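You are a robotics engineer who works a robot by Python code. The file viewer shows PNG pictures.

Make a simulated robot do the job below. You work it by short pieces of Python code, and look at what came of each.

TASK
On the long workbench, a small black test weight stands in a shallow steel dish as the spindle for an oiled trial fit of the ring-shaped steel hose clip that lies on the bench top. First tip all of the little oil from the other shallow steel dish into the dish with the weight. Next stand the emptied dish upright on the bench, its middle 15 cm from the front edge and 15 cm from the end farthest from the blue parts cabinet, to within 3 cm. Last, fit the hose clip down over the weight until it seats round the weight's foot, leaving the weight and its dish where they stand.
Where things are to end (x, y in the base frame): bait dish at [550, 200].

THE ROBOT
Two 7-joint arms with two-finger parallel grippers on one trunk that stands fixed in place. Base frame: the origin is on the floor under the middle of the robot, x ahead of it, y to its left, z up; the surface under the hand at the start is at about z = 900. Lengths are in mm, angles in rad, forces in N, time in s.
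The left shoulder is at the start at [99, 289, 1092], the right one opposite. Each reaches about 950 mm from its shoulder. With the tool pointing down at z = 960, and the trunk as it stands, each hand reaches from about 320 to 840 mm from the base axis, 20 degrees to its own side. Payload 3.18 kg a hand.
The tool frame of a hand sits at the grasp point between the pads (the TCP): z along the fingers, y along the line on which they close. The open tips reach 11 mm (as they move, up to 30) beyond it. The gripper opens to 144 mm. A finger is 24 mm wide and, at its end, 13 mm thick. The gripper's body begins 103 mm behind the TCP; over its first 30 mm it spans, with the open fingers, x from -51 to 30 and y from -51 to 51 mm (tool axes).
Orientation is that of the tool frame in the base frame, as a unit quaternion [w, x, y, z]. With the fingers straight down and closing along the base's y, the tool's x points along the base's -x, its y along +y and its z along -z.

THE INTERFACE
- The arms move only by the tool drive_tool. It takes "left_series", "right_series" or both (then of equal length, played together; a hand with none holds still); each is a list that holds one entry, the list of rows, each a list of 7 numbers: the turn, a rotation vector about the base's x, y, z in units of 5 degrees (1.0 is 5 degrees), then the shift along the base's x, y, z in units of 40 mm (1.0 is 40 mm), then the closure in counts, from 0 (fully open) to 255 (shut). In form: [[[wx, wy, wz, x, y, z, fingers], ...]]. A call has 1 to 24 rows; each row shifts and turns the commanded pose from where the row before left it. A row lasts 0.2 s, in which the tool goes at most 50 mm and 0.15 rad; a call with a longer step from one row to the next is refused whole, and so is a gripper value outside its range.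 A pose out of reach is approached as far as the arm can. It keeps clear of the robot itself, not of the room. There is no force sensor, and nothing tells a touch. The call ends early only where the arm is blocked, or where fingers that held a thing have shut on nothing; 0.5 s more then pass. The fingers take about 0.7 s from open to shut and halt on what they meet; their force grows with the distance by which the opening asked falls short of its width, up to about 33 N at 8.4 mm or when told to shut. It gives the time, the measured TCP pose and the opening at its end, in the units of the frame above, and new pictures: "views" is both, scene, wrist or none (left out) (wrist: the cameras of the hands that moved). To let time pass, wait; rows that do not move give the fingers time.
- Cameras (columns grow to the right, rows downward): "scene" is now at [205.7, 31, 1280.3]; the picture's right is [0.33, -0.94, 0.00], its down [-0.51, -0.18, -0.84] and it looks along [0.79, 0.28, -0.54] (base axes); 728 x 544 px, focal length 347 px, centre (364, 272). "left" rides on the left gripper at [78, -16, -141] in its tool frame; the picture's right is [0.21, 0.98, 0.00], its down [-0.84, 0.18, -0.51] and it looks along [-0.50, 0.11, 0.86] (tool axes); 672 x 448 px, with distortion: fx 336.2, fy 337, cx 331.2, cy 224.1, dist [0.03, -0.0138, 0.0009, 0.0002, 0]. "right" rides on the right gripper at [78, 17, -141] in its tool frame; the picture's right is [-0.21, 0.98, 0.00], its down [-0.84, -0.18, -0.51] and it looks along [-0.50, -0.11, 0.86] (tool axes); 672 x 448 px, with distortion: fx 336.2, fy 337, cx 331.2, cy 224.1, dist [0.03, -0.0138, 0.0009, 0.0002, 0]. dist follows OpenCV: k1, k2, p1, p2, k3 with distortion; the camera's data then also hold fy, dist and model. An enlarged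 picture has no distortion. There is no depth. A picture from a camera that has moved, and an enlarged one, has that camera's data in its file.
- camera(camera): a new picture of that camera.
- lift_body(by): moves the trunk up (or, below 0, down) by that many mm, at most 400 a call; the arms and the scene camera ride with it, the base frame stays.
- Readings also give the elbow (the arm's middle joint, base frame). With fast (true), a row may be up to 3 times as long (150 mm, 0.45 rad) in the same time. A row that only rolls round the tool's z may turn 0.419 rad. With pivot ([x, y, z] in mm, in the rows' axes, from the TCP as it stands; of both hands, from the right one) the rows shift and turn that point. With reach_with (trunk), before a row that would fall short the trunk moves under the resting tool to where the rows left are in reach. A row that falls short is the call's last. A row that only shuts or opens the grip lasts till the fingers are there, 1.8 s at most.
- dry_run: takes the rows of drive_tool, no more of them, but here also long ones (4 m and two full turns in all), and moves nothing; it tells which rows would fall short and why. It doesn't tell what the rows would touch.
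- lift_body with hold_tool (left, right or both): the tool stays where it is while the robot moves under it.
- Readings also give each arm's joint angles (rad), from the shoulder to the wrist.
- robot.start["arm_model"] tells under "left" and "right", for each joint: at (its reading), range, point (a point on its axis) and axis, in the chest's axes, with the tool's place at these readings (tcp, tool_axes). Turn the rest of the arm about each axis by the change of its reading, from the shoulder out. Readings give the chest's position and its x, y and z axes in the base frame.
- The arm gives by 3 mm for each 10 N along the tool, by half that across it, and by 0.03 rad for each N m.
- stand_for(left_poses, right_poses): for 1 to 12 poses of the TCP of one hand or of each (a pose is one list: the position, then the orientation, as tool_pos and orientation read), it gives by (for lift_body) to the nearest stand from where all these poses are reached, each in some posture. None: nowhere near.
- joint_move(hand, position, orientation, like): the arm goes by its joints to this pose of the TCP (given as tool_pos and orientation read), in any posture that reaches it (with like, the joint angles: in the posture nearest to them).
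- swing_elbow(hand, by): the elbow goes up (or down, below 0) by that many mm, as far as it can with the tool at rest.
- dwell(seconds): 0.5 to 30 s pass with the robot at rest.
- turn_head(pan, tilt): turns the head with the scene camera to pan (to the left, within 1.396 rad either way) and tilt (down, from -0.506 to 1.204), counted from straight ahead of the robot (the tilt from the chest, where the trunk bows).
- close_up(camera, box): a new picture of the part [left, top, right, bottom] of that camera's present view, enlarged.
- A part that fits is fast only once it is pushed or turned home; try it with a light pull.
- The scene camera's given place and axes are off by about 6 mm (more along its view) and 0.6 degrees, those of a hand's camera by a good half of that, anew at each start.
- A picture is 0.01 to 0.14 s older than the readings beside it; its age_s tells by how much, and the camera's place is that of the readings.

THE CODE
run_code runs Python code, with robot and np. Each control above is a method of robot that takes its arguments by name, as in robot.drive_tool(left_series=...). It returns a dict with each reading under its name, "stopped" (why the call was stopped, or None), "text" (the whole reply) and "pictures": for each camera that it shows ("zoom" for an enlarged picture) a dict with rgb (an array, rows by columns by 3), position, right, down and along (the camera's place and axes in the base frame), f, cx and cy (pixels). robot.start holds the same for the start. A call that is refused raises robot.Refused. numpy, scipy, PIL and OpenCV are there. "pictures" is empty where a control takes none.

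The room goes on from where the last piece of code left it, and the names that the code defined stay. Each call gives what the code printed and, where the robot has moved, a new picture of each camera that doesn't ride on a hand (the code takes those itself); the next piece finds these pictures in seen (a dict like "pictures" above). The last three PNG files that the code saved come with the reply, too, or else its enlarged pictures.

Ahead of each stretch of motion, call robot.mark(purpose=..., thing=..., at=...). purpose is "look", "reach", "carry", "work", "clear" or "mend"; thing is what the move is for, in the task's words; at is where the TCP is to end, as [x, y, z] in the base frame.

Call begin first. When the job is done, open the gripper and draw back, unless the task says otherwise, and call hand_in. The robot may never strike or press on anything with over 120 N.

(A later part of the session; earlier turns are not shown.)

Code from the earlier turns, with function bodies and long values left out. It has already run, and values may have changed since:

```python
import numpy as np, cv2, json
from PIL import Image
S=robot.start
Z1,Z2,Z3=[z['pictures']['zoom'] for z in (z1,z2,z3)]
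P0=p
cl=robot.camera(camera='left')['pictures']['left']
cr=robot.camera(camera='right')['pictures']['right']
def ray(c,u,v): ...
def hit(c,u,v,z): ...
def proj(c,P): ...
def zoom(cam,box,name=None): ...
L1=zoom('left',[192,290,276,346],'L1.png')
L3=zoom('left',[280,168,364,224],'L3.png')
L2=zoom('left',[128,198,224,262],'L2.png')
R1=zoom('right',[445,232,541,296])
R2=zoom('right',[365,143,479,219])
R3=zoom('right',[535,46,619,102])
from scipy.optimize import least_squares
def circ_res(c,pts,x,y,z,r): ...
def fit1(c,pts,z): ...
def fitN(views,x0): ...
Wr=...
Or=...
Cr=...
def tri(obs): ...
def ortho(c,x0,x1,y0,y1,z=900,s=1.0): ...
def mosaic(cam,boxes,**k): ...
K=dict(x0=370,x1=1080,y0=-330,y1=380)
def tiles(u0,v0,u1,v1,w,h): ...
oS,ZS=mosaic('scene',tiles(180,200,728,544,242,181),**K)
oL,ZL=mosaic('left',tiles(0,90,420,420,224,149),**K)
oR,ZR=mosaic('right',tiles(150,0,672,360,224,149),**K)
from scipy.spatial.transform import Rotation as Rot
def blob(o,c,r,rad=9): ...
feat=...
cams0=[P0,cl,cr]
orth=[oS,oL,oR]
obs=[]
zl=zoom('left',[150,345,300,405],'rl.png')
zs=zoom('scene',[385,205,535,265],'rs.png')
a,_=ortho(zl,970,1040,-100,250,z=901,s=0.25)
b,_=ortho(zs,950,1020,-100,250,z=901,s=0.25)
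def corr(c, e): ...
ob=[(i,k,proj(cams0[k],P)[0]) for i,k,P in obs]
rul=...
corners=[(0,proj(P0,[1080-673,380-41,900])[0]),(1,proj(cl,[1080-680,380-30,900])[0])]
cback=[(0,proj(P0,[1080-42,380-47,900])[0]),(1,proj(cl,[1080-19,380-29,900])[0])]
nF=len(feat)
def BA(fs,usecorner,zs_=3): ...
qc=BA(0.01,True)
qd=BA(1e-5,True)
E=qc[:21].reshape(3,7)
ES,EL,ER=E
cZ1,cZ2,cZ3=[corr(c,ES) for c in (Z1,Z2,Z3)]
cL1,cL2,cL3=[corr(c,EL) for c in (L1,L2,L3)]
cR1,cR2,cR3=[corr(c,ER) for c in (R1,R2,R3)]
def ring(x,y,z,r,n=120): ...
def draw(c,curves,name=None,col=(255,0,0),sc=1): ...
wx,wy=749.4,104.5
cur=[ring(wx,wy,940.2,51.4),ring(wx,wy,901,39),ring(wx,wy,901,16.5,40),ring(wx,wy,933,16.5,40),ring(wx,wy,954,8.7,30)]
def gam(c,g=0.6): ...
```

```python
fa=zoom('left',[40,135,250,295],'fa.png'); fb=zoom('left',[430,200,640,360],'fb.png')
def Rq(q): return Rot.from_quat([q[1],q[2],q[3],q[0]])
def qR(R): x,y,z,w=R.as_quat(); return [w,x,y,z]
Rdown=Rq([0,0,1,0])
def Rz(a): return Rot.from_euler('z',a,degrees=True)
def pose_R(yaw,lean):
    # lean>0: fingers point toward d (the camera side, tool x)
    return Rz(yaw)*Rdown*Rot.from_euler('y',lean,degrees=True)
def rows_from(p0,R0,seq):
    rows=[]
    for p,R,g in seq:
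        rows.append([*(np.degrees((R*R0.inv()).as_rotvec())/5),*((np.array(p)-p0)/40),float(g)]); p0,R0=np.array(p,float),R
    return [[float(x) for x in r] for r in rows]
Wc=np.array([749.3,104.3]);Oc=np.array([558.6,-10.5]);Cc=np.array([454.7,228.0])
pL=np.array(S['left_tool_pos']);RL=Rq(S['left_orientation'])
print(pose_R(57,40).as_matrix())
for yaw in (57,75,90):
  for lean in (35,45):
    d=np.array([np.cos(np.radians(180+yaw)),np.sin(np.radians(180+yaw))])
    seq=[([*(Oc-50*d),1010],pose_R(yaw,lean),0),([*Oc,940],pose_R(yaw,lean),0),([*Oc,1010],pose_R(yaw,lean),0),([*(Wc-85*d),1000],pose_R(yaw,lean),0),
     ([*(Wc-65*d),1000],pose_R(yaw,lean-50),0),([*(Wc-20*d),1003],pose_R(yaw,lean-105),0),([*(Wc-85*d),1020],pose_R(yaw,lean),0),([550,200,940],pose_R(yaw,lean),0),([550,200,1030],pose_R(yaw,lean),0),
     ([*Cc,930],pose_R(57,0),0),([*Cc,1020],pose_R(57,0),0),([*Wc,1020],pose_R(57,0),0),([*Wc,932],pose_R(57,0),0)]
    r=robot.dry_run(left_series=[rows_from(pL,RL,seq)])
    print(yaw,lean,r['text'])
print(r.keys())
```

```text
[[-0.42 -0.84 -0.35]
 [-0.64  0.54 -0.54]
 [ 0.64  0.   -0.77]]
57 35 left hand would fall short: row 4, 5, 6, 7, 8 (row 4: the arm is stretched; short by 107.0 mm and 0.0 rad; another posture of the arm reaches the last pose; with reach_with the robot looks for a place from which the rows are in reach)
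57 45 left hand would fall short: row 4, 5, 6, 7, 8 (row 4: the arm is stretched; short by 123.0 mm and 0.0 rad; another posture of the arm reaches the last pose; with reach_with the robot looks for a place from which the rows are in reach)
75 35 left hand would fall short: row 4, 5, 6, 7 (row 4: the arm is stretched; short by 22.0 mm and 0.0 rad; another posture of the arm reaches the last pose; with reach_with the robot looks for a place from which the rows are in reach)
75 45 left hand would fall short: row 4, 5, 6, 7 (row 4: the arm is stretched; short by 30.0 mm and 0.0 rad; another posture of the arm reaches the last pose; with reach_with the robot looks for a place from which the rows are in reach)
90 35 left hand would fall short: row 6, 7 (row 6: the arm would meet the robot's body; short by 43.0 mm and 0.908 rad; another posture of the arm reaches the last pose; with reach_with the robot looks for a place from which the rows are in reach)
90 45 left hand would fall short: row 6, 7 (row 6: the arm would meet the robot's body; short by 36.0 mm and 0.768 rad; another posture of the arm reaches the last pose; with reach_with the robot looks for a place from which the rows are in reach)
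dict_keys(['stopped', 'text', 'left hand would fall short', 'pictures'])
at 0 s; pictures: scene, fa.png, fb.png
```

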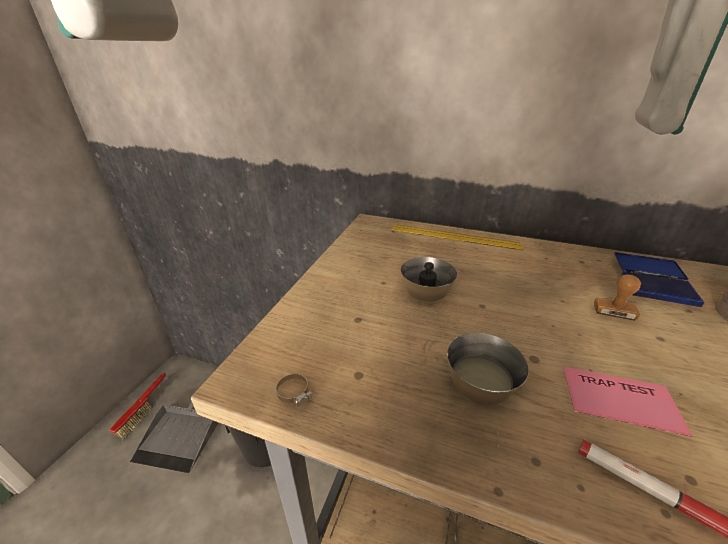

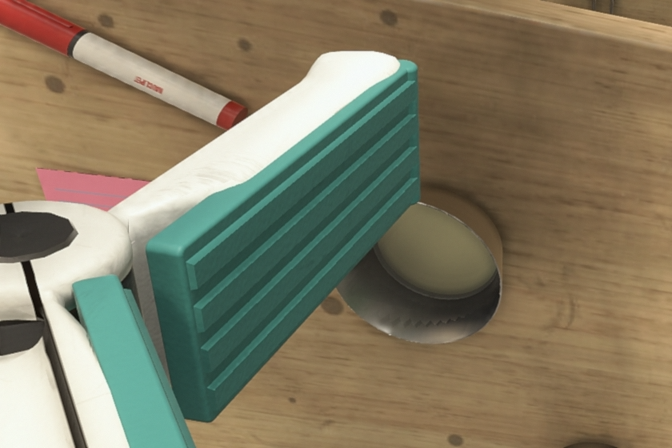

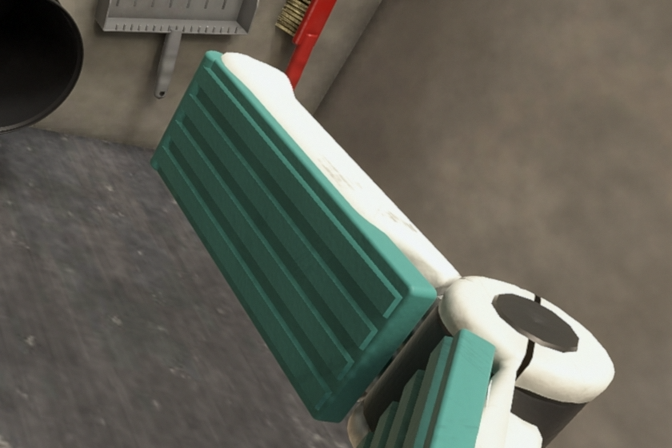

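```python
def to_tool(c,pT,RT):
    d=dict(c); Ri=RT.inv()
    d['position']=Ri.apply(np.array(c['position'])-pT)
    for k in ('right','down','along'): d[k]=Ri.apply(np.array(c[k]))
    return d
def hitp(c,u,v,ax,val):
    o,d=ray(c,u,v); return o+d*(val-o[ax])/d[ax]
pLc=cl['position']-RL.apply([78,-16,141*-1])
for e in (EL,qd[7:14],np.zeros(7)):
    ta=to_tool(corr(fa,e),pLc,RL); tb=to_tool(corr(fb,e),pLc,RL)
    print([hitp(ta,u,v,1,-72) for u,v in [(417,66),(420,201),(184,250),(212,420)]])
    print([hitp(tb,u,v,1,72) for u,v in [(208,53),(151,163),(411,296),(315,419)]])
    print('  outer',[hitp(ta,u,v,0,12) for u,v in [(322,54),(305,82),(112,207)]],[hitp(tb,u,v,0,12) for u,v in [(287,78),(460,277),(612,370)]])
import time
t0=time.time()
pR=np.array(S['right_tool_pos']);RR=Rq(S['right_orientation'])
for hand,p0,R0 in (('left',pL,RL),('right',pR,RR)):
 for yaw in (-120,-105,-90,-75,-60,-45,45,60,75,90,105,120):
  for sg in (1,-1):
    lean=50
    d=sg*np.array([np.cos(np.radians(180+yaw)),np.sin(np.radians(180+yaw))])
    seq=[([*(Oc-50*d),1010],pose_R(yaw,sg*lean),0),([*Oc,940],pose_R(yaw,sg*lean),0),([*Oc,1010],pose_R(yaw,sg*lean),0),([*(Wc-85*d),1000],pose_R(yaw,sg*lean),0),
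     ([*(Wc-65*d),1000],pose_R(yaw,sg*(lean-50)),0),([*(Wc-20*d),1003],pose_R(yaw,sg*(lean-100)),0),([*(Wc-85*d),1020],pose_R(yaw,sg*lean),0),([550,200,940],pose_R(yaw,sg*lean),0)]
    r=robot.dry_run(**{hand+'_series':[rows_from(p0,R0,seq)]})
    print(hand,yaw,sg,r['text'][:150])
print(time.time()-t0)
```

```text
-6.9 ]), array([ 12.  , -86.8 , -47.15])] [array([12.  , 92.54,  3.3 ]), array([ 12.  ,  91.05, -47.68]), array([ 12.  , 101.82, -61.28])]
left -120 1 left hand would fall short: row 1, 2, 3, 4, 5, 6, 7, 8 (row 1: joint 1, 7 at its end (1 is at the shoulder); short by 428.0 mm and 2.042 rad; another 
left -120 -1 left hand would fall short: row 1, 2, 3, 4, 5, 6, 7, 8 (row 1: joint 7 at its end (1 is at the shoulder); short by 302.0 mm and 1.466 rad; another pos
left -105 1 left hand would fall short: row 1, 2, 3, 4, 5, 6, 7, 8 (row 1: joint 1, 7 at its end (1 is at the shoulder); short by 426.0 mm and 1.798 rad; another 
left -105 -1 left hand would fall short: row 1, 2, 3, 4, 5, 6, 7, 8 (row 1: joint 7 at its end (1 is at the shoulder); short by 257.0 mm and 1.152 rad; another pos
left -90 1 left hand would fall short: row 1, 2, 3, 4, 5, 6, 7, 8 (row 1: joint 7 at its end (1 is at the shoulder); short by 428.0 mm and 1.571 rad; another pos
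left -90 -1 left hand would fall short: row 1, 2, 3, 4, 5, 6, 7, 8 (row 1: joint 7 at its end (1 is at the shoulder); short by 194.0 mm and 0.803 rad; another pos
left -75 1 left hand would fall short: row 1, 2, 3, 4, 5, 6, 7, 8 (row 1: joint 7 at its end (1 is at the shoulder); short by 418.0 mm and 1.326 rad; the last po
left -75 -1 left hand would fall short: row 1, 2, 3, 4, 5, 6, 7, 8 (row 1: joint 7 at its end (1 is at the shoulder); short by 99.0 mm and 0.367 rad; another post
left -60 1 left hand would fall short: row 1, 2, 3, 4, 5, 6, 7, 8 (row 1: joint 7 at its end (1 is at the shoulder); short by 394.0 mm and 1.082 rad; the last po
left -60 -1 left hand would fall short: row 4, 5, 6, 7, 8 (row 4: joint 7 at its end (1 is at the shoulder); short by 165.0 mm and 0.0 rad; another posture of the
left -45 1 left hand would fall short: row 1, 2, 3, 4, 5, 6, 7, 8 (row 1: joint 7 at its end (1 is at the shoulder); short by 358.0 mm and 0.855 rad; another pos
left -45 -1 left hand would fall short: row 4, 5, 6, 7 (row 4: joint 7 at its end (1 is at the shoulder); short by 4.0 mm and 0.0 rad; another posture of the arm 
left 45 1 left hand would fall short: row 4, 5, 6, 7, 8 (row 4: joint 7 at its end (1 is at the shoulder); short by 185.0 mm and 0.0 rad; another posture of the
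left 45 -1 left hand would fall short: row 1, 2, 3, 4, 5, 6, 7 (row 1: the arm would meet the robot's body; short by 397.0 mm and 1.012 rad; another posture of t
left 60 1 left hand would fall short: row 4, 5, 6, 7, 8 (row 4: the arm is stretched; short by 115.0 mm and 0.0 rad; another posture of the arm reaches the last
left 60 -1 left hand would fall short: row 1, 2, 3, 4, 5, 6, 7, 8 (row 1: the arm would meet the robot's body; short by 410.0 mm and 1.187 rad; another posture o
left 75 1 left hand would fall short: row 4, 5, 6, 7 (row 4: the arm is stretched; short by 34.0 mm and 0.0 rad; another posture of the arm reaches the last pos
left 75 -1 left hand would fall short: row 1, 2, 3, 4, 5, 7, 8 (row 1: the arm would meet the robot's body; short by 421.0 mm and 1.379 rad; another posture of t
left 90 1 left hand would fall short: row 6, 7 (row 6: the arm would meet the robot's body; short by 32.0 mm and 0.611 rad; another posture of the arm reaches t
left 90 -1 left hand would fall short: row 1, 2, 3, 4, 5, 7, 8 (row 1: the arm would meet the robot's body; short by 429.0 mm and 1.571 rad; another posture of t
left 105 1 left hand would fall short: row 6, 7 (row 6: the arm is stretched; short by 32.0 mm and 0.628 rad; another posture of the arm reaches the last pose; w
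left 105 -1 left hand would fall short: row 1, 2, 3, 4, 5, 7, 8 (row 1: the arm would meet the robot's body; short by 433.0 mm and 1.763 rad; another posture of t
left 120 1 left hand would fall short: row 6, 7 (row 6: the arm would meet the robot's body; short by 33.0 mm and 0.628 rad; another posture of the arm reaches t
left 120 -1 left hand would fall short: row 1, 2, 3, 4, 5, 6, 7, 8 (row 1: the arm would meet the robot's body; short by 436.0 mm and 1.937 rad; another posture o
right -120 1 right hand would fall short: row 5, 6, 7 (row 5: the arm would meet the robot's body; short by 4.0 mm and 0.175 rad; another posture of the arm reache
right -120 -1 right hand would fall short: row 1, 2, 3, 4, 5, 6, 7, 8 (row 1: the arm would meet the robot's body; short by 163.0 mm and 1.012 rad; no clear posture
right -105 1 right hand would fall short: row 5, 6, 7 (row 5: the arm would meet the robot's body; short by 5.0 mm and 0.227 rad; another posture of the arm reache
right -105 -1 right hand would fall short: row 1, 2, 3, 4, 5, 6, 7, 8 (row 1: the arm would meet the robot's body; short by 140.0 mm and 0.785 rad; no clear posture
right -90 1 right hand would fall short: row 5, 6, 7 (row 5: the arm would meet the robot's body; short by 9.0 mm and 0.419 rad; another posture of the arm reache
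right -90 -1 right hand would fall short: row 1, 2, 3, 4, 5, 6, 7, 8 (row 1: the arm would meet the robot's body; short by 132.0 mm and 0.681 rad; no clear posture
right -75 1 right hand would fall short: row 4, 5, 6, 7, 8 (row 4: the arm is stretched; short by 35.0 mm and 0.0 rad; another posture of the arm reaches the last
right -75 -1 right hand would fall short: row 1, 2, 3, 4, 5, 6, 7, 8 (row 1: the arm would meet the robot's body; short by 91.0 mm and 0.419 rad; no clear posture 
right -60 1 right hand would fall short: row 4, 5, 6, 7, 8 (row 4: the arm is stretched; short by 105.0 mm and 0.0 rad; another posture of the arm reaches the las
right -60 -1 right hand would fall short: row 1, 2, 3, 4, 5, 6, 7, 8 (row 1: the arm would meet the robot's body; short by 81.0 mm and 0.332 rad; no clear posture 
right -45 1 right hand would fall short: row 4, 5, 6, 7, 8 (row 4: the arm is stretched; short by 171.0 mm and 0.0 rad; another posture of the arm reaches the las
right -45 -1 right hand would fall short: row 1, 2, 3, 4, 5, 6, 7, 8 (row 1: the arm would meet the robot's body; short by 50.0 mm and 0.175 rad; no clear posture 
right 45 1 right hand would fall short: row 1, 2, 3, 4, 5, 6, 7, 8 (row 1: joint 7 at its end (1 is at the shoulder); short by 297.0 mm and 0.995 rad; no clear p
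right 45 -1 right hand would fall short: row 5, 6, 7 (row 5: joint 7 at its end (1 is at the shoulder); short by 13.0 mm and 0.559 rad; another posture of the arm
right 60 1 right hand would fall short: row 1, 2, 3, 4, 5, 6, 7, 8 (row 1: joint 7 at its end (1 is at the shoulder); short by 304.0 mm and 1.187 rad; no clear p
right 60 -1 right hand would fall short: row 4, 5, 6, 7, 8 (row 4: joint 7 at its end (1 is at the shoulder); short by 58.0 mm and 0.0 rad; another posture of the
right 75 1 right hand would fall short: row 1, 2, 3, 4, 5, 6, 7, 8 (row 1: joint 7 at its end (1 is at the shoulder); short by 309.0 mm and 1.379 rad; no clear p
right 75 -1 right hand would fall short: row 1, 2, 3, 4, 5, 6, 7, 8 (row 1: joint 7 at its end (1 is at the shoulder); short by 82.0 mm and 0.419 rad; another pos
right 90 1 right hand would fall short: row 1, 2, 3, 4, 5, 6, 7, 8 (row 1: joint 7 at its end (1 is at the shoulder); short by 308.0 mm and 1.606 rad; no clear p
right 90 -1 right hand would fall short: row 1, 2, 3, 4, 5, 6, 7, 8 (row 1: joint 7 at its end (1 is at the shoulder); short by 146.0 mm and 0.855 rad; another po
right 105 1 right hand would fall short: row 1, 2, 3, 4, 5, 6, 7, 8 (row 1: joint 7 at its end (1 is at the shoulder); short by 304.0 mm and 1.815 rad; no clear p
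right 105 -1 right hand would fall short: row 1, 2, 3, 4, 5, 6, 7, 8 (row 1: joint 7 at its end (1 is at the shoulder); short by 195.0 mm and 1.239 rad; another po
right 120 1 right hand would fall short: row 1, 2, 3, 4, 5, 6, 7, 8 (row 1: joint 7 at its end (1 is at the shoulder); short by 300.0 mm and 2.025 rad; no clear p
right 120 -1 right hand would fall short: row 1, 2, 3, 4, 5, 6, 7, 8 (row 1: joint 7 at its end (1 is at the shoulder); short by 229.0 mm and 1.571 rad; another po
28.608369827270508
at 0 s; pictures: scene
```

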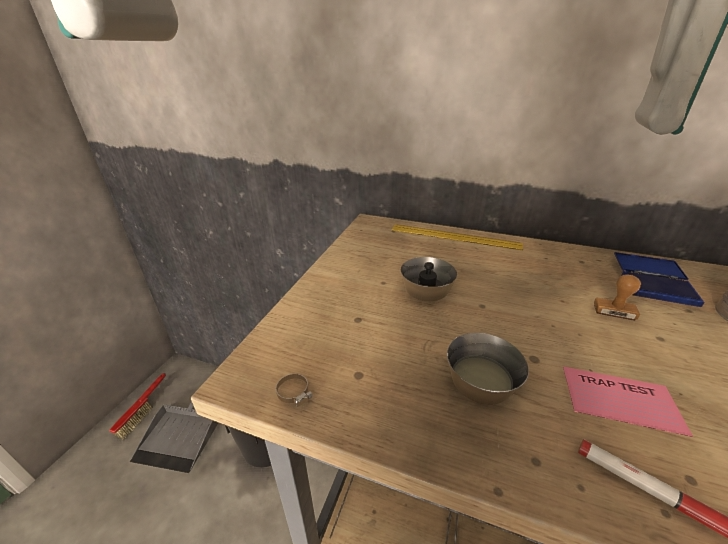

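```python
for e in (EL,qd[7:14]):
    ta=to_tool(corr(fa,e),pLc,RL); tb=to_tool(corr(fb,e),pLc,RL)
    print([hitp(ta,u,v,1,-72) for u,v in [(417,66),(420,201),(184,250),(212,420)]])
    print([hitp(tb,u,v,1,72) for u,v in [(208,53),(151,163),(411,296),(315,419)]])
    print('  outer',[hitp(ta,u,v,0,12) for u,v in [(322,54),(305,82),(112,207)]],[hitp(tb,u,v,0,12) for u,v in [(287,78),(460,277),(612,370)]])
AM=S['arm_model']
chp=np.array(S['chest position']);chR=np.array(S['chest axes']).T
def rod(a,t):
    Kx=np.array([[0,-a[2],a[1]],[a[2],0,-a[0]],[-a[1],a[0],0]]); return np.eye(3)+np.sin(t)*Kx+(1-np.cos(t))*Kx@Kx
def fk(hand,q,cp=None,cR=None):
    cp=chp if cp is None else cp; cR=chR if cR is None else cR
    m=AM[hand];R=cR.copy();t=cp.copy();ax=[];pt=[]
    for i in range(7):
        a=np.array(m['axis'][i]);a=a/np.linalg.norm(a);p=np.array(m['point'][i])
        ax.append(R@a);pt.append(R@p+t)
        Ri=rod(a,q[i]-m['at'][i]); t=t+R@(p-Ri@p);R=R@Ri
    P=R@np.array(m['tcp'])+t; RT=R@np.array(m['tool_axes']).T
    ax=np.array(ax);pt=np.array(pt)
    J=np.vstack([np.cross(ax,P-pt).T/300,ax.T])
    return P,RT,J,pt
print(fk('left',S['left_joint angles'])[0],fk('left',S['left_joint angles'])[3])
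print(fk('right',S['right_joint angles'])[0],fk('right',S['right_joint angles'])[3])
```

```text
[array([  9.51, -72.  ,  17.59]), array([-15.89, -72.  ,  17.7 ]), array([ 11.68, -72.  , -44.93]), array([-12.01, -72.  , -44.99])]
[array([16.29, 72.  ,  2.67]), array([-6.21, 72.  ,  2.81]), array([ 16.99,  72.  , -53.06]), array([ -4.23,  72.  , -52.63])]
  outer [array([ 12.  , -83.1 ,   9.68]), array([ 12.  , -80.57,  -0.94]), array([ 12.  , -82.25, -39.88])] [array([12.  , 91.  ,  8.32]), array([ 12.  ,  89.69, -40.85]), array([ 12.  , 100.12, -54.03])]
[array([  7.6 , -72.  ,  19.18]), array([-17.69, -72.  ,  19.26]), array([  9.47, -72.  , -42.86]), array([-14.11, -72.  , -42.94])]
[array([14.14, 72.  ,  4.75]), array([-8.36, 72.  ,  4.85]), array([ 14.54,  72.  , -50.77]), array([ -6.68,  72.  , -50.37])]
  outer [array([ 12.  , -80.93,   7.  ]), array([ 12.  , -78.43,  -3.31]), array([ 12.  , -79.87, -40.97])] [array([12.  , 87.54,  5.7 ]), array([ 12.  ,  85.87, -41.99]), array([ 12.  ,  95.83, -54.72])]
[ 277.5   201.04 1301.3 ] [[  98.33  215.99 1092.42]
 [  98.36  288.99 1092.42]
 [ 137.38  354.53 1170.53]
 [ 233.32  482.64 1371.2 ]
 [ 255.57  402.53 1446.26]
 [ 277.86  201.36 1552.32]
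 [ 277.74  201.31 1497.32]]
[ 402.22 -116.18 1267.86] [[  98.16 -215.21 1092.42]
 [  98.13 -288.21 1092.42]
 [ 155.15 -331.48 1174.91]
 [ 295.8  -403.67 1377.21]
 [ 340.7  -321.2  1438.22]
 [ 402.33 -116.57 1518.84]
 [ 402.31 -116.41 1463.81]]
at 0 s; pictures: none, as the robot has not moved
```

```python
def ik_step(hand,q,P,R,it=12):
    lo,hi=np.array(AM[hand]['range']).T
    q=np.array(q,float);Rm=R.as_matrix()
    for k in range(it):
        p,RT,J,pt=fk(hand,q)
        e=np.r_[(P-p)/300,Rot.from_matrix(Rm@RT.T).as_rotvec()]
        Jp=J.T@np.linalg.inv(J@J.T+1e-4*np.eye(6))
        g=np.exp(-(q-lo)/0.25)-np.exp(-(hi-q)/0.25)
        dq=Jp@e+((np.eye(7)-Jp@J)@g*0.15 if k<it-3 else 0)
        n=np.abs(dq).max()
        if n>0.2: dq*=0.2/n
        q=np.clip(q+dq,lo,hi)
    p,RT,J,pt=fk(hand,q)
    e=np.r_[(P-p)/300,Rot.from_matrix(Rm@RT.T).as_rotvec()]
    return q,np.linalg.norm(e),np.minimum(q-lo,hi-q),np.linalg.svd(J)[1][-1],pt
def interp(p0,R0,p1,R1,n):
    w=(R1*R0.inv()).as_rotvec()
    return [(p0+(p1-p0)*t,Rot.from_rotvec(w*t)*R0) for t in np.linspace(0,1,n+1)[1:]]
def pour_seq(yaw,lean,psi,tmax=100):
    Rg=pose_R(yaw,lean);a=np.radians(180+yaw+psi);d=np.array([np.cos(a),np.sin(a),0]);ax=np.cross([0,0,1],d)
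    G=np.array([*Oc,940.]);zt=Rg.apply([0,0,1])
    seq=[(G-80*zt,Rg,0),(G,Rg,0),(G+[0,0,60],Rg,0)]
    for th,h in ((0,995),(45,962),(75,955),(tmax,955)):
        T=Rot.from_rotvec(ax*np.radians(th)); lip=np.array([*Wc,h])-32*d
        seq.append((lip+T.apply(-51.5*d),T*Rg,0))
    seq.append((seq[3][0],Rg,0));seq.append((np.array([550,200,940.]),Rg,0))
    return seq
def evalseq(hand,seq,verbose=False):
    q=np.array(S[hand+'_joint angles']);p0=np.array(S[hand+'_tool_pos']);R0=Rq(S[hand+'_orientation'])
    mm=9;sv=9;tr=0
    for i,(p1,R1,_) in enumerate(seq):
        n=max(1,int(max(np.linalg.norm(p1-p0)/80,(R1*R0.inv()).magnitude()/0.25)+.99))
        for P,R in interp(p0,R0,p1,R1,n):
            q2,e,m,s,pt=ik_step(hand,q,P,R,8);tr+=np.abs(q2-q).max();q=q2
            if e>0.01: return None
            if i>0: mm=min(mm,m.min());sv=min(sv,s)
        if verbose: print(i,q,round(s,3),pt[3])
        p0,R0=p1,R1
    return mm,sv,tr
t0=time.time();out=[]
for yaw in range(60,241,15):
  for lean in (20,35,50,60):
    for psi in (-50,-25,0,25,50):
        r=evalseq('left',pour_seq(yaw,lean,psi))
        if r: out.append((yaw,lean,psi,*r))
print(time.time()-t0);print(np.array(out))
```

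```text
7.729485034942627
[[ 90.    20.   -25.     0.05   0.05   7.73]
 [ 90.    35.   -25.     0.21   0.09   7.51]
 [ 90.    50.   -25.     0.39   0.1    7.48]
 [ 90.    60.   -25.     0.44   0.09   7.65]
 [105.    20.   -50.     0.07   0.12   8.05]
 [105.    35.   -50.     0.13   0.19   7.88]
 [105.    35.   -25.     0.06   0.22   6.89]
 [105.    50.   -50.     0.09   0.22   8.14]
 [105.    50.   -25.     0.24   0.27   7.04]
 [105.    60.   -50.     0.09   0.22   8.32]
 [105.    60.   -25.     0.36   0.25   7.17]
 [120.    20.   -50.     0.04   0.24   7.12]
 [120.    35.   -50.     0.18   0.29   7.32]
 [120.    50.   -50.     0.23   0.27   7.76]
 [120.    50.   -25.     0.06   0.15   7.73]
 [120.    60.   -50.     0.22   0.19   8.17]
 [120.    60.   -25.     0.21   0.22   7.94]
 [135.    35.   -50.     0.07   0.29   7.4 ]
 [135.    50.   -50.     0.13   0.27   7.73]
 [150.    50.   -50.     0.03   0.28   8.36]
 [180.    35.    50.     0.15   0.09   8.18]]
at 0 s; pictures: none, as the robot has not moved
```

```python
for yaw in (100,105,110):
  for lean in (45,55):
    for psi in (-20,-30,-35):
        sq=pour_seq(yaw,lean,psi,105)
        sq+=[(np.array([550,200,1020.]),pose_R(yaw,lean),0),(np.array([*Cc,930]),pose_R(45,0),0),(np.array([*Cc,1020]),pose_R(45,0),0),(np.array([*Wc,1020]),pose_R(45,0),0),(np.array([*Wc,932]),pose_R(45,0),0)]
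        r=evalseq('left',sq)
        print(yaw,lean,psi,None if r is None else np.array(r),robot.dry_run(left_series=[rows_from(pL,RL,sq)])['text'][:130])
evalseq('left',pour_seq(105,50,-30,105),True)
ga=zoom('right',[60,185,270,345],'ga.png'); gb=zoom('right',[430,125,640,285],'gb.png')
```

```text
100 45 -20 [ 0.09  0.06 10.15] left hand would fall short: row 7, 8 (row 7: the arm would meet the robot's body; short by 18.0 mm and 0.367 rad; another posture 
100 45 -30 [ 0.25  0.06 10.25] left hand would fall short: row 7 (row 7: the arm would meet the robot's body; short by 5.0 mm and 0.105 rad; another posture of t
100 45 -35 [ 0.29  0.06 10.45] every row is in reach
100 55 -20 [ 0.21  0.06 10.25] left hand would fall short: row 7 (row 7: the arm would meet the robot's body; short by 10.0 mm and 0.175 rad; another posture of 
100 55 -30 [ 0.3   0.06 10.4 ] every row is in reach
100 55 -35 [ 0.3   0.06 10.6 ] every row is in reach
105 45 -20 [ 0.03  0.06 10.48] left hand would fall short: row 7, 8 (row 7: the arm would meet the robot's body; short by 16.0 mm and 0.314 rad; another posture 
105 45 -30 [ 0.2   0.06 10.41] left hand would fall short: row 7, 8 (row 7: the arm would meet the robot's body; short by 10.0 mm and 0.192 rad; another posture 
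105 45 -35 [ 0.27  0.06 10.51] left hand would fall short: row 7 (row 7: the arm would meet the robot's body; short by 5.0 mm and 0.105 rad; another posture of t
105 55 -20 [ 0.15  0.06 10.55] left hand would fall short: row 7 (row 7: the arm would meet the robot's body; short by 13.0 mm and 0.262 rad; another posture of 
105 55 -30 [ 0.3   0.06 10.56] every row is in reach
105 55 -35 [ 0.3   0.06 10.69] every row is in reach
110 45 -20 None left hand would fall short: row 7, 8 (row 7: the arm would meet the robot's body; short by 24.0 mm and 0.471 rad; another posture 
110 45 -30 [ 0.15  0.06 10.65] left hand would fall short: row 7, 8 (row 7: the arm would meet the robot's body; short by 13.0 mm and 0.244 rad; another posture 
110 45 -35 [ 0.22  0.06 10.69] left hand would fall short: row 7 (row 7: the arm would meet the robot's body; short by 3.0 mm and 0.052 rad; another posture of t
110 55 -20 [ 0.09  0.06 10.97] left hand would fall short: row 7, 8 (row 7: the arm would meet the robot's body; short by 10.0 mm and 0.192 rad; another posture 
110 55 -30 [ 0.27  0.06 10.82] left hand would fall short: row 7 (row 7: the arm would meet the robot's body; short by 4.0 mm and 0.087 rad; another posture of t
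110 55 -35 [ 0.3   0.06 10.88] every row is in reach
0 [ 1.62  0.81 -1.16  2.1  -1.83  1.17 -0.36] 0.351 [ 368.33  531.96 1053.55]
1 [ 1.57  0.65 -1.26  2.02 -1.98  1.08 -0.27] 0.324 [ 399.24  486.09 1028.76]
2 [ 1.67  0.64 -1.21  2.   -1.91  1.17 -0.27] 0.349 [ 407.33  481.51 1062.38]
3 [ 1.73  0.63 -1.22  1.09 -1.53  1.48 -1.34] 0.26 [ 410.44  478.46 1080.59]
4 [ 2.07  0.46 -1.62  1.28 -2.04  1.63 -1.13] 0.333 [ 427.02  422.08 1180.18]
5 [ 2.23  0.19 -1.92  1.29 -2.29  1.8  -1.08] 0.358 [ 433.12  330.29 1232.64]
6 [ 2.28 -0.14 -2.23  1.21 -2.47  2.   -1.15] 0.347 [ 425.23  213.9  1237.15]
7 [ 1.74  0.63 -1.22  1.09 -1.52  1.48 -1.34] 0.26 [ 410.36  478.62 1081.14]
8 [ 1.46  1.18 -1.13  2.06 -1.51  1.13 -0.87] 0.355 [ 257.94  614.58 1048.18]
at 0 s; pictures: scene, ga.png, gb.png
```

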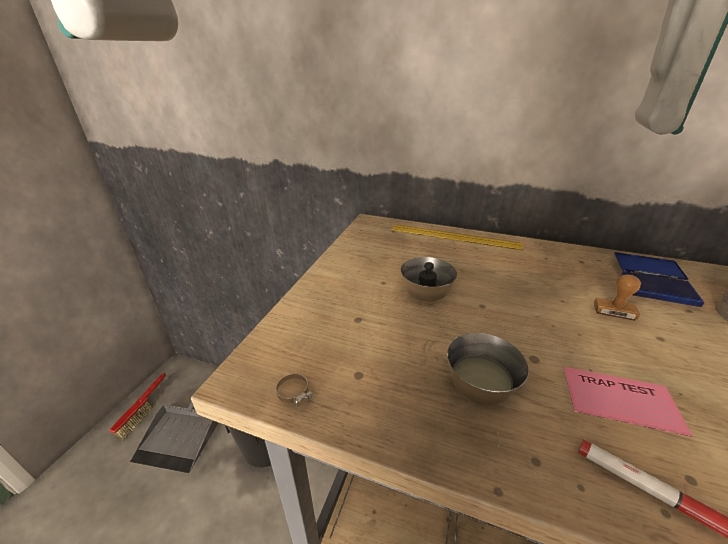

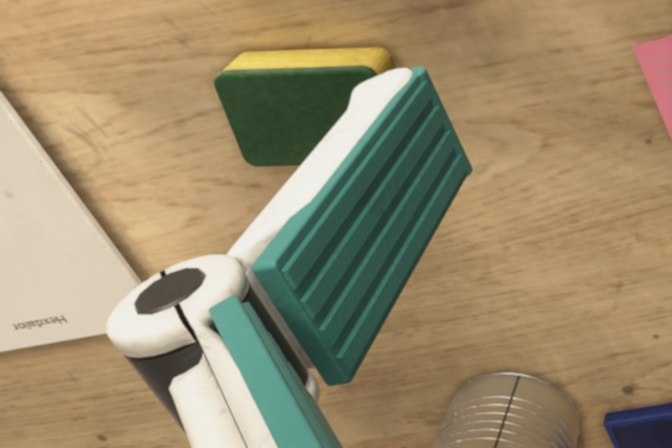

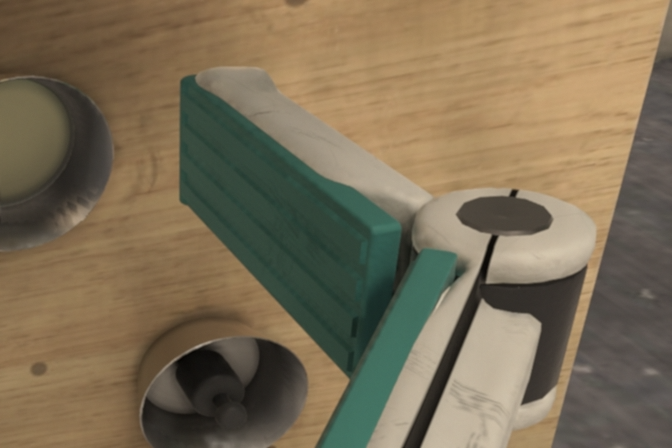

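```python
fobs=[(1,fa,-1,[(417,66),(420,201),(184,250),(212,420)]),(1,fb,1,[(208,53),(151,163),(411,296),(315,419)]),
      (2,ga,-1,[(426,70),(471,169),(275,268),(349,381)]),(2,gb,1,[(182,82),(180,200),(372,235)])]
mount={1:np.array([78,-16.5,-141.]),2:np.array([78,16.5,-141.])};RT0={1:RL,2:RR}
def camtool(c,k,e):
    d=dict(c);c0=cams0[k]
    for n in ('right','down','along'): d[n]=RT0[k].inv().apply(c0[n])
    d['position']=mount[k]; return corr(d,e)
def shift(c,s):
    d=dict(c);d['position']=np.array(c['position'])+s;return d
def BA2(fs):
    def res(q):
        E=q[:21].reshape(3,7); z=q[21]; F=q[22:22+2*nF].reshape(-1,2); r=q[22+2*nF:]; g=r[16:21]; N=np.vstack([np.zeros(3),r[21:27].reshape(2,3)])
        C=[shift(corr(c,e),n) for c,e,n in zip(cams0,E,N)]
        out=[]
        for i,k,uv in ob: out+=list((proj(C[k],[*F[i],z])[0]-uv)/0.15)
        a=np.array([r[0],r[1],z+2]); b=a+300*np.array([np.sin(r[2]),-np.cos(r[2]),0])
        for k,ua,ub in rul: out+=list((proj(C[k],a)[0]-ua)/0.4)+list((proj(C[k],b)[0]-ub)/0.4)
        for k,uv in corners: out+=list((proj(C[k],[400,350,z])[0]-uv)/1.0)
        for k,uv in cback: out+=list((proj(C[k],[r[3],350,z])[0]-uv)/0.7)
        for j,V in enumerate((Wr,Or,Cr)):
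            for k,(c,pts) in enumerate(V): out+=list(np.array(circ_res(shift(corr(c,E[k]),N[k]),pts,*r[4+4*j:8+4*j]))/0.4)
        for k,e in enumerate(E):
            s=1 if k==0 else 0.7
            out+=list(e[:3]/(np.array([4,4,9])*s))+list(e[3:6]/(0.007*s))+[e[6]/fs]
        out.append((z-900)/2)
        out+=list((N[1]-[0.5,0.5,-1.2])/0.7)+list((N[2]-[-1.3,0.4,0.7])/0.7)
        out+=[(g[2]-10.5)/1,(g[4]-72.5)/0.7]
        for k,c,s,pts in fobs:
            X=np.array([[g[0],s*g[4],g[2]],[-g[0],s*g[4],g[2]],[g[1],s*g[4],g[3]],[-g[1],s*g[4],g[3]]])[:len(pts)]
            out+=list(((proj(camtool(c,k,E[k]),X)-pts)/3).ravel())
        return np.array(out)
    q0=np.r_[qc,12,12,11,-49,72,np.zeros(6)]
    s=least_squares(res,q0,x_scale='jac')
    q=s.x;E=q[:21].reshape(3,7)
    print('cost',2*s.cost,len(s.fun)-len(q),'z',q[21]); print(np.c_[E[:,:3],np.degrees(E[:,3:6]),100*E[:,6]]); print(q[22+2*nF:22+2*nF+16].reshape(4,4),q[-11:]); print(s.fun[-30:]*3)
    return q
q1=BA2(1e-5);q2=BA2(0.01)
```

```text
cost 139.33210488943797 193 z 898.5861932649343
[[-1.3  -2.95 -9.81 -0.13 -0.62 -0.21 -0.  ]
 [-2.17 -1.77 12.1   0.16  0.2   0.06 -0.  ]
 [-2.95  3.18 -5.5  -0.01  0.19 -0.06 -0.  ]]
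[[ 998.52  230.94    0.   1043.64]
 [ 750.09  102.94  938.34   51.43]
 [ 559.02  -12.34  938.86   51.62]
 [ 454.43  226.54  908.03   20.45]] [ 11.59  11.38  10.32 -47.24  72.88   0.21   1.04  -1.22  -1.18   0.78
   0.79]
[-3.82 -4.19 -4.03 -7.14  2.62  4.51  2.48  4.33  1.94 -1.2   2.83 -2.36
 -2.61 -1.87 -2.18  3.14 -4.54 -3.08 -2.82 -1.86  1.93 -1.28  1.74  2.91
  3.29 -1.99  3.71 -0.91 -4.52  4.1 ]
cost 130.04195338452976 193 z 899.2252420313548
[[ -1.41  -2.93 -10.12  -0.13  -0.62  -0.19  -0.25]
 [ -2.25  -1.67  14.29   0.25   0.23   0.09  -0.65]
 [ -2.7    3.27  -2.83   0.07   0.12  -0.03  -0.78]]
[[ 997.77  230.42    0.   1043.24]
 [ 748.97  102.62  939.03   51.45]
 [ 557.99  -12.58  939.38   51.62]
 [ 453.71  226.58  908.14   20.46]] [ 11.5   11.23  10.38 -46.6   72.29   0.57   1.06  -1.18  -1.04   0.63
   0.67]
[-3.43 -3.58 -3.52 -6.43  2.    4.41  2.12  3.85  1.46 -1.01  2.36 -2.17
 -2.09 -2.33 -1.43  2.21 -4.03 -2.5  -2.17 -1.34  1.47 -1.15  1.34  2.52
  2.93 -1.97  3.38 -0.74 -3.74  3.29]
at 0 s; pictures: none, as the robot has not moved
```

```python
E=(q1[:21].reshape(3,7)+q2[:21].reshape(3,7))/2; ES,EL,ER=E
Wc=np.array([749.5,102.8]);Oc=np.array([558.5,-12.5]);Cc=np.array([454.1,226.6]);ZB=899.0
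cmd=dict(p=np.array([278.0,200.2,1301.3]),R=RL,g=0)
def ease(n,a=0.3):
    t=np.linspace(0,1,2001);v=np.clip(np.minimum(t,1-t)/a,0,1);s=np.cumsum(v);s/=s[-1]
    return np.interp(np.arange(1,n+1)/n,t,s)
def line(p1,R1,n,g=None,p0=None,R0=None,g0=None):
    p0=cmd['p'] if p0 is None else np.array(p0,float);R0=cmd['R'] if R0 is None else R0;g0=cmd['g'] if g0 is None else g0;g=g0 if g is None else g
    w=(R1*R0.inv()).as_rotvec();p1=np.array(p1,float)
    return [(p0+(p1-p0)*t,Rot.from_rotvec(w*t)*R0,g0+(g-g0)*t) for t in ease(n)]
def check(seq):
    rows=np.array(rows_from(cmd['p'],cmd['R'],seq))
    print('rows',len(rows),'max step mm',np.linalg.norm(rows[:,3:6],axis=1).max()*40,'rad',np.radians(np.linalg.norm(rows[:,:3],axis=1).max()*5))
    t=robot.dry_run(left_series=[rows.tolist()])['text'];print(t);return 'every row' in t
log=[]
def go(seq,views='none'):
    rows=rows_from(cmd['p'],cmd['R'],seq)
    for r_ in rows: r_[6]=int(round(r_[6]))
    r=robot.drive_tool(left_series=[rows],**({} if views=='none' else {'views':views}))
    cmd['p'],cmd['R'],cmd['g']=np.array(seq[-1][0],float),seq[-1][1],seq[-1][2]
    log.append(r)
    Pf=fk('left',r['left_joint angles'],np.array(r['chest position']),np.array(r['chest axes']).T)[0]
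    print('t',r['time_s'],'stopped',r['stopped'],'pos',r['left_tool_pos'],'cmd',cmd['p'],'fk',Pf,'rot err deg',np.degrees((Rq(r['left_orientation'])*cmd['R'].inv()).as_rotvec()),'grip',r['left_grip_width'],'q',r['left_joint angles'],'chest',r['chest position'])
    return r
YAW,LEAN,PSI=100,55,-35
Rg=pose_R(YAW,LEAN);zt=Rg.apply([0,0,1]);G=np.array([*Oc,938.5])
pre=G-70*zt+[0,0,10]
sq=line(pre,Rg,20)
if check(sq):
    robot.mark(purpose='reach',thing='steel dish with the oil',at=G.tolist())
    r=go(sq,'wrist');c1=r['pictures']['left']
    draw(corr(c1,EL),[ring(*Oc,939.1,51.5),ring(*Oc,ZB,40.5),ring(*Wc,939,51.5)],'a.png',sc=2)
```

```text
rows 20 max step mm 31.570396805228267 rad 0.1377280352196196
every row is in reach
t 4.6 stopped None pos [546.7, 44.6, 988.7] cmd [548.54  43.97 988.65] fk [547.05  44.03 988.93] rot err deg [ 0.11  0.17 -0.02] grip 143.8 q [1.508, 0.798, -1.084, 2.051, -1.74, 1.131, -0.543] chest [78.8, 0.4, 1097.1]
at 5 s; pictures: scene, a.png
```

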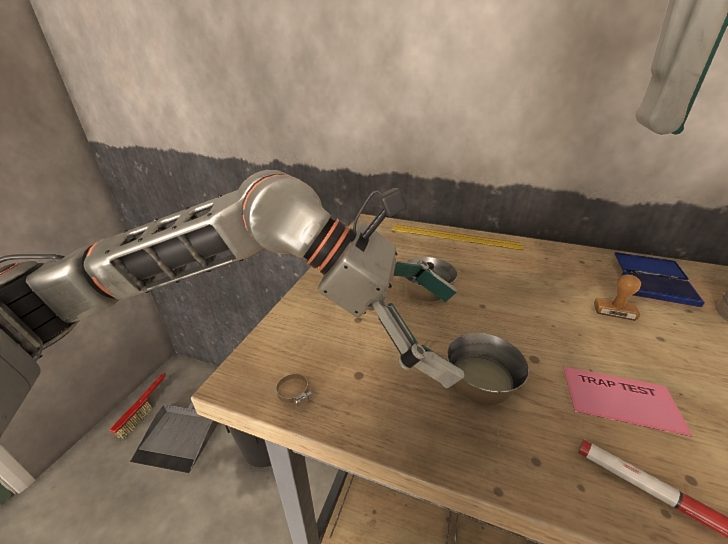

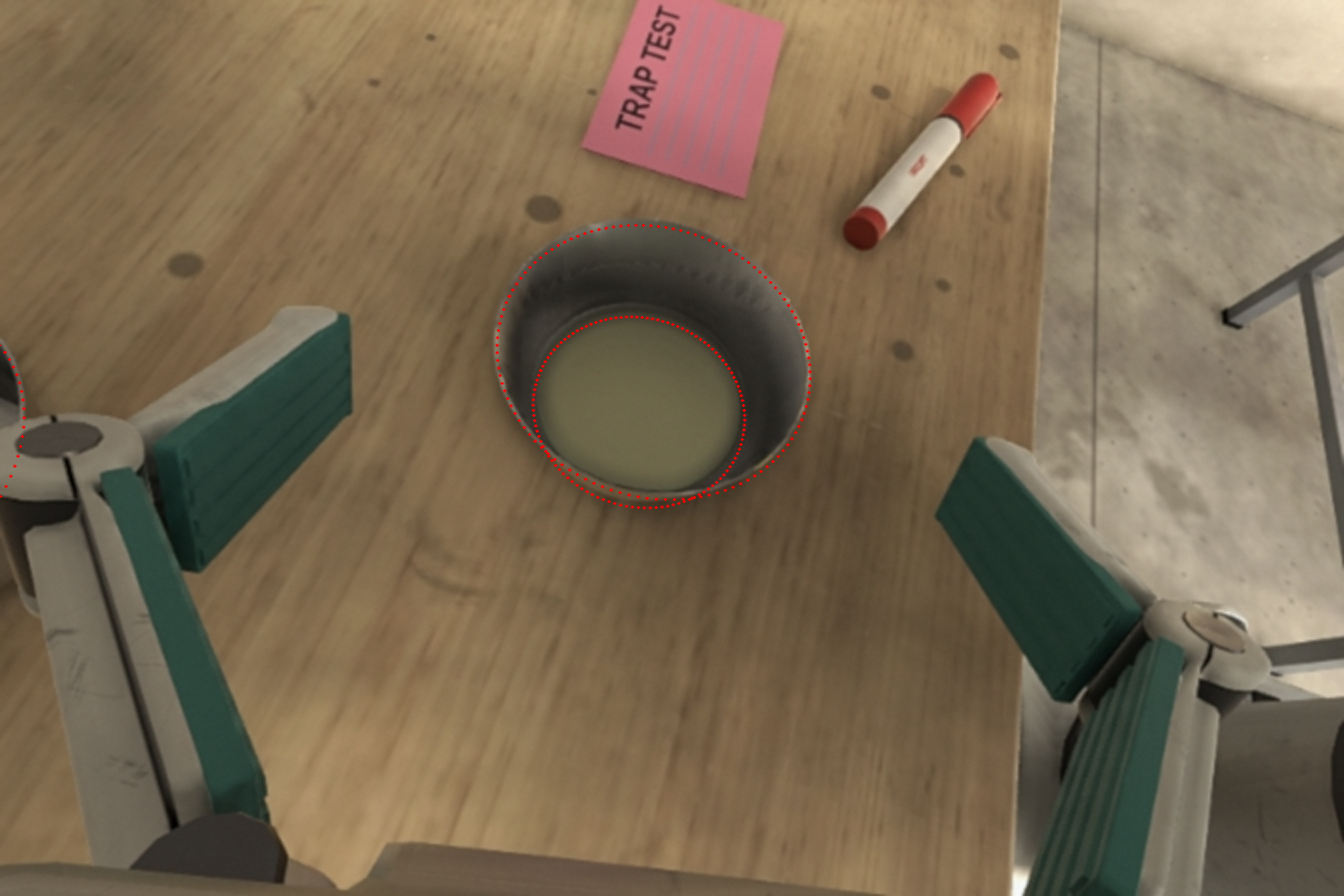

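```python
zz=zoom('left',[215,100,440,260],'a.png')
print(c1['position']-Rg.apply(mount[1]))
Fm=(q1[22:22+2*nF]+q2[22:22+2*nF]).reshape(-1,2)/2
o,m=ortho(corr(c1,EL),z=ZB,**K)
for i in (3,4,5,6,11,12):
    c,r_=blob(o,380-Fm[i,1],1080-Fm[i,0],feat[i][3]+1); print(i,Fm[i],np.array([1080-r_,380-c])-Fm[i])
zs=zoom('scene',[380,245,550,415],'b.png')
def finger_pts(w,tip):
    out=[]
    for s in (-1,1):
        y=s*w/2
        for x in (-11.5,11.5): out+=[[x,y,z] for z in np.linspace(tip-57,tip,20)]
        for z in (tip-57,tip): out+=[[x,y,z] for x in np.linspace(-11.5,11.5,9)]
    return np.array(out)
draw(corr(zs,ES),[Rg.apply(finger_pts(145,10.4))+[547,44.3,988.8],ring(*Oc,939.1,51.5)],'b.png',sc=2);
```

```text
[547.94  44.05 990.23]
3 [728.21  -2.21] [ 2.47 -1.92]
4 [413.76 -39.33] [1.53 5.08]
5 [ 447.63 -121.26] [ 0.66 -2.38]
6 [ 495.5  -232.64] [ 0.79 -3.63]
11 [623.52 -83.05] [ 1.66 -2.68]
12 [461.02 -78.16] [ 0.75 -2.09]
at 5 s; pictures: a.png, b.png
```

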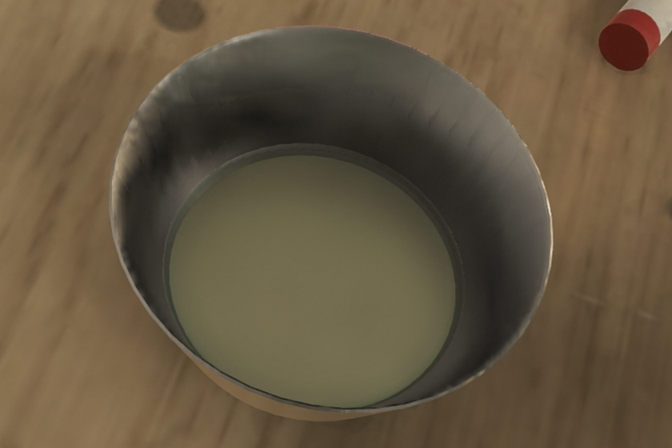

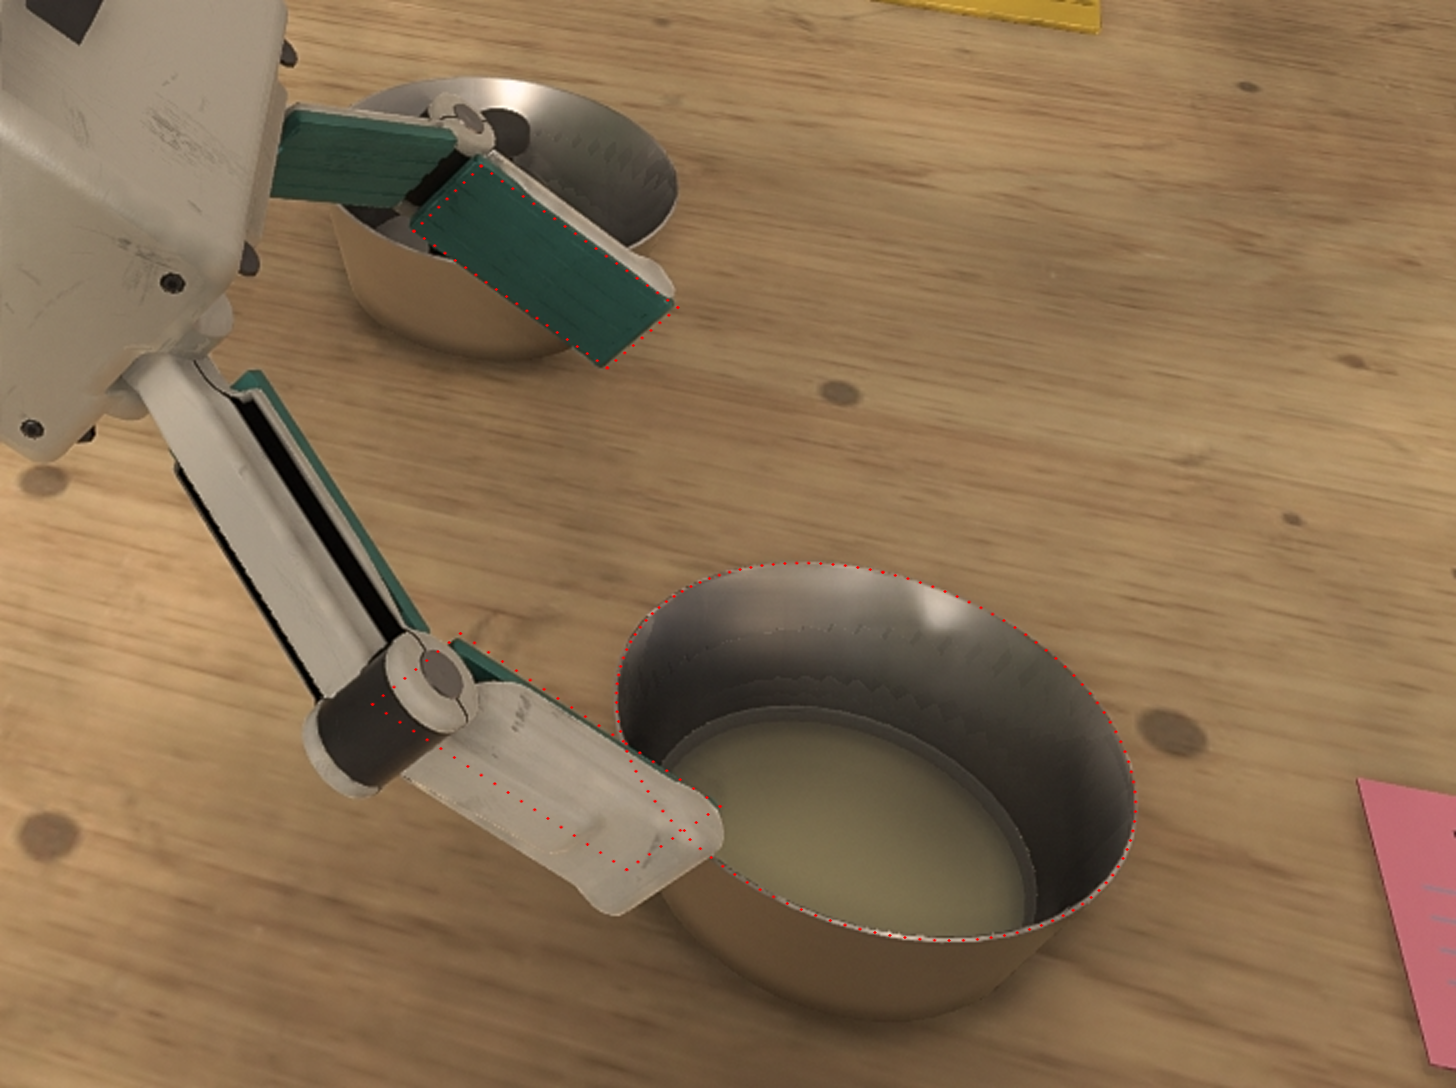

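```python
G=np.array([560.0,-13.5,938.0])
sq=line(G,Rg,7,g=25)
r=go(sq)
r=go([(G,Rg,g) for g in (50,70,85,100,110)],'wrist')
c2=r['pictures']['left']
Image.fromarray(c2['rgb']).resize((1344,896),Image.BICUBIC).save('a.png')
zs=zoom('scene',[400,290,570,430],'b.png')
```

```text
t 6.6 stopped None pos [559.3, -12.8, 940.2] cmd [560.  -13.5 938. ] fk [559.71 -13.28 938.55] rot err deg [-0.25  0.07 -0.16] grip 130.2 q [1.45, 0.654, -1.166, 1.977, -1.874, 1.042, -0.476] chest [78.8, 0.4, 1097.1]
t 8.6 stopped None pos [560.1, -12.4, 939.4] cmd [560.  -13.5 938. ] fk [560.82 -12.38 938.08] rot err deg [-0.25  0.07 -0.16] grip 102.8 q [1.449, 0.656, -1.166, 1.977, -1.876, 1.04, -0.478] chest [78.9, 0.4, 1097.1]
at 9 s; pictures: scene, a.png, b.png
```

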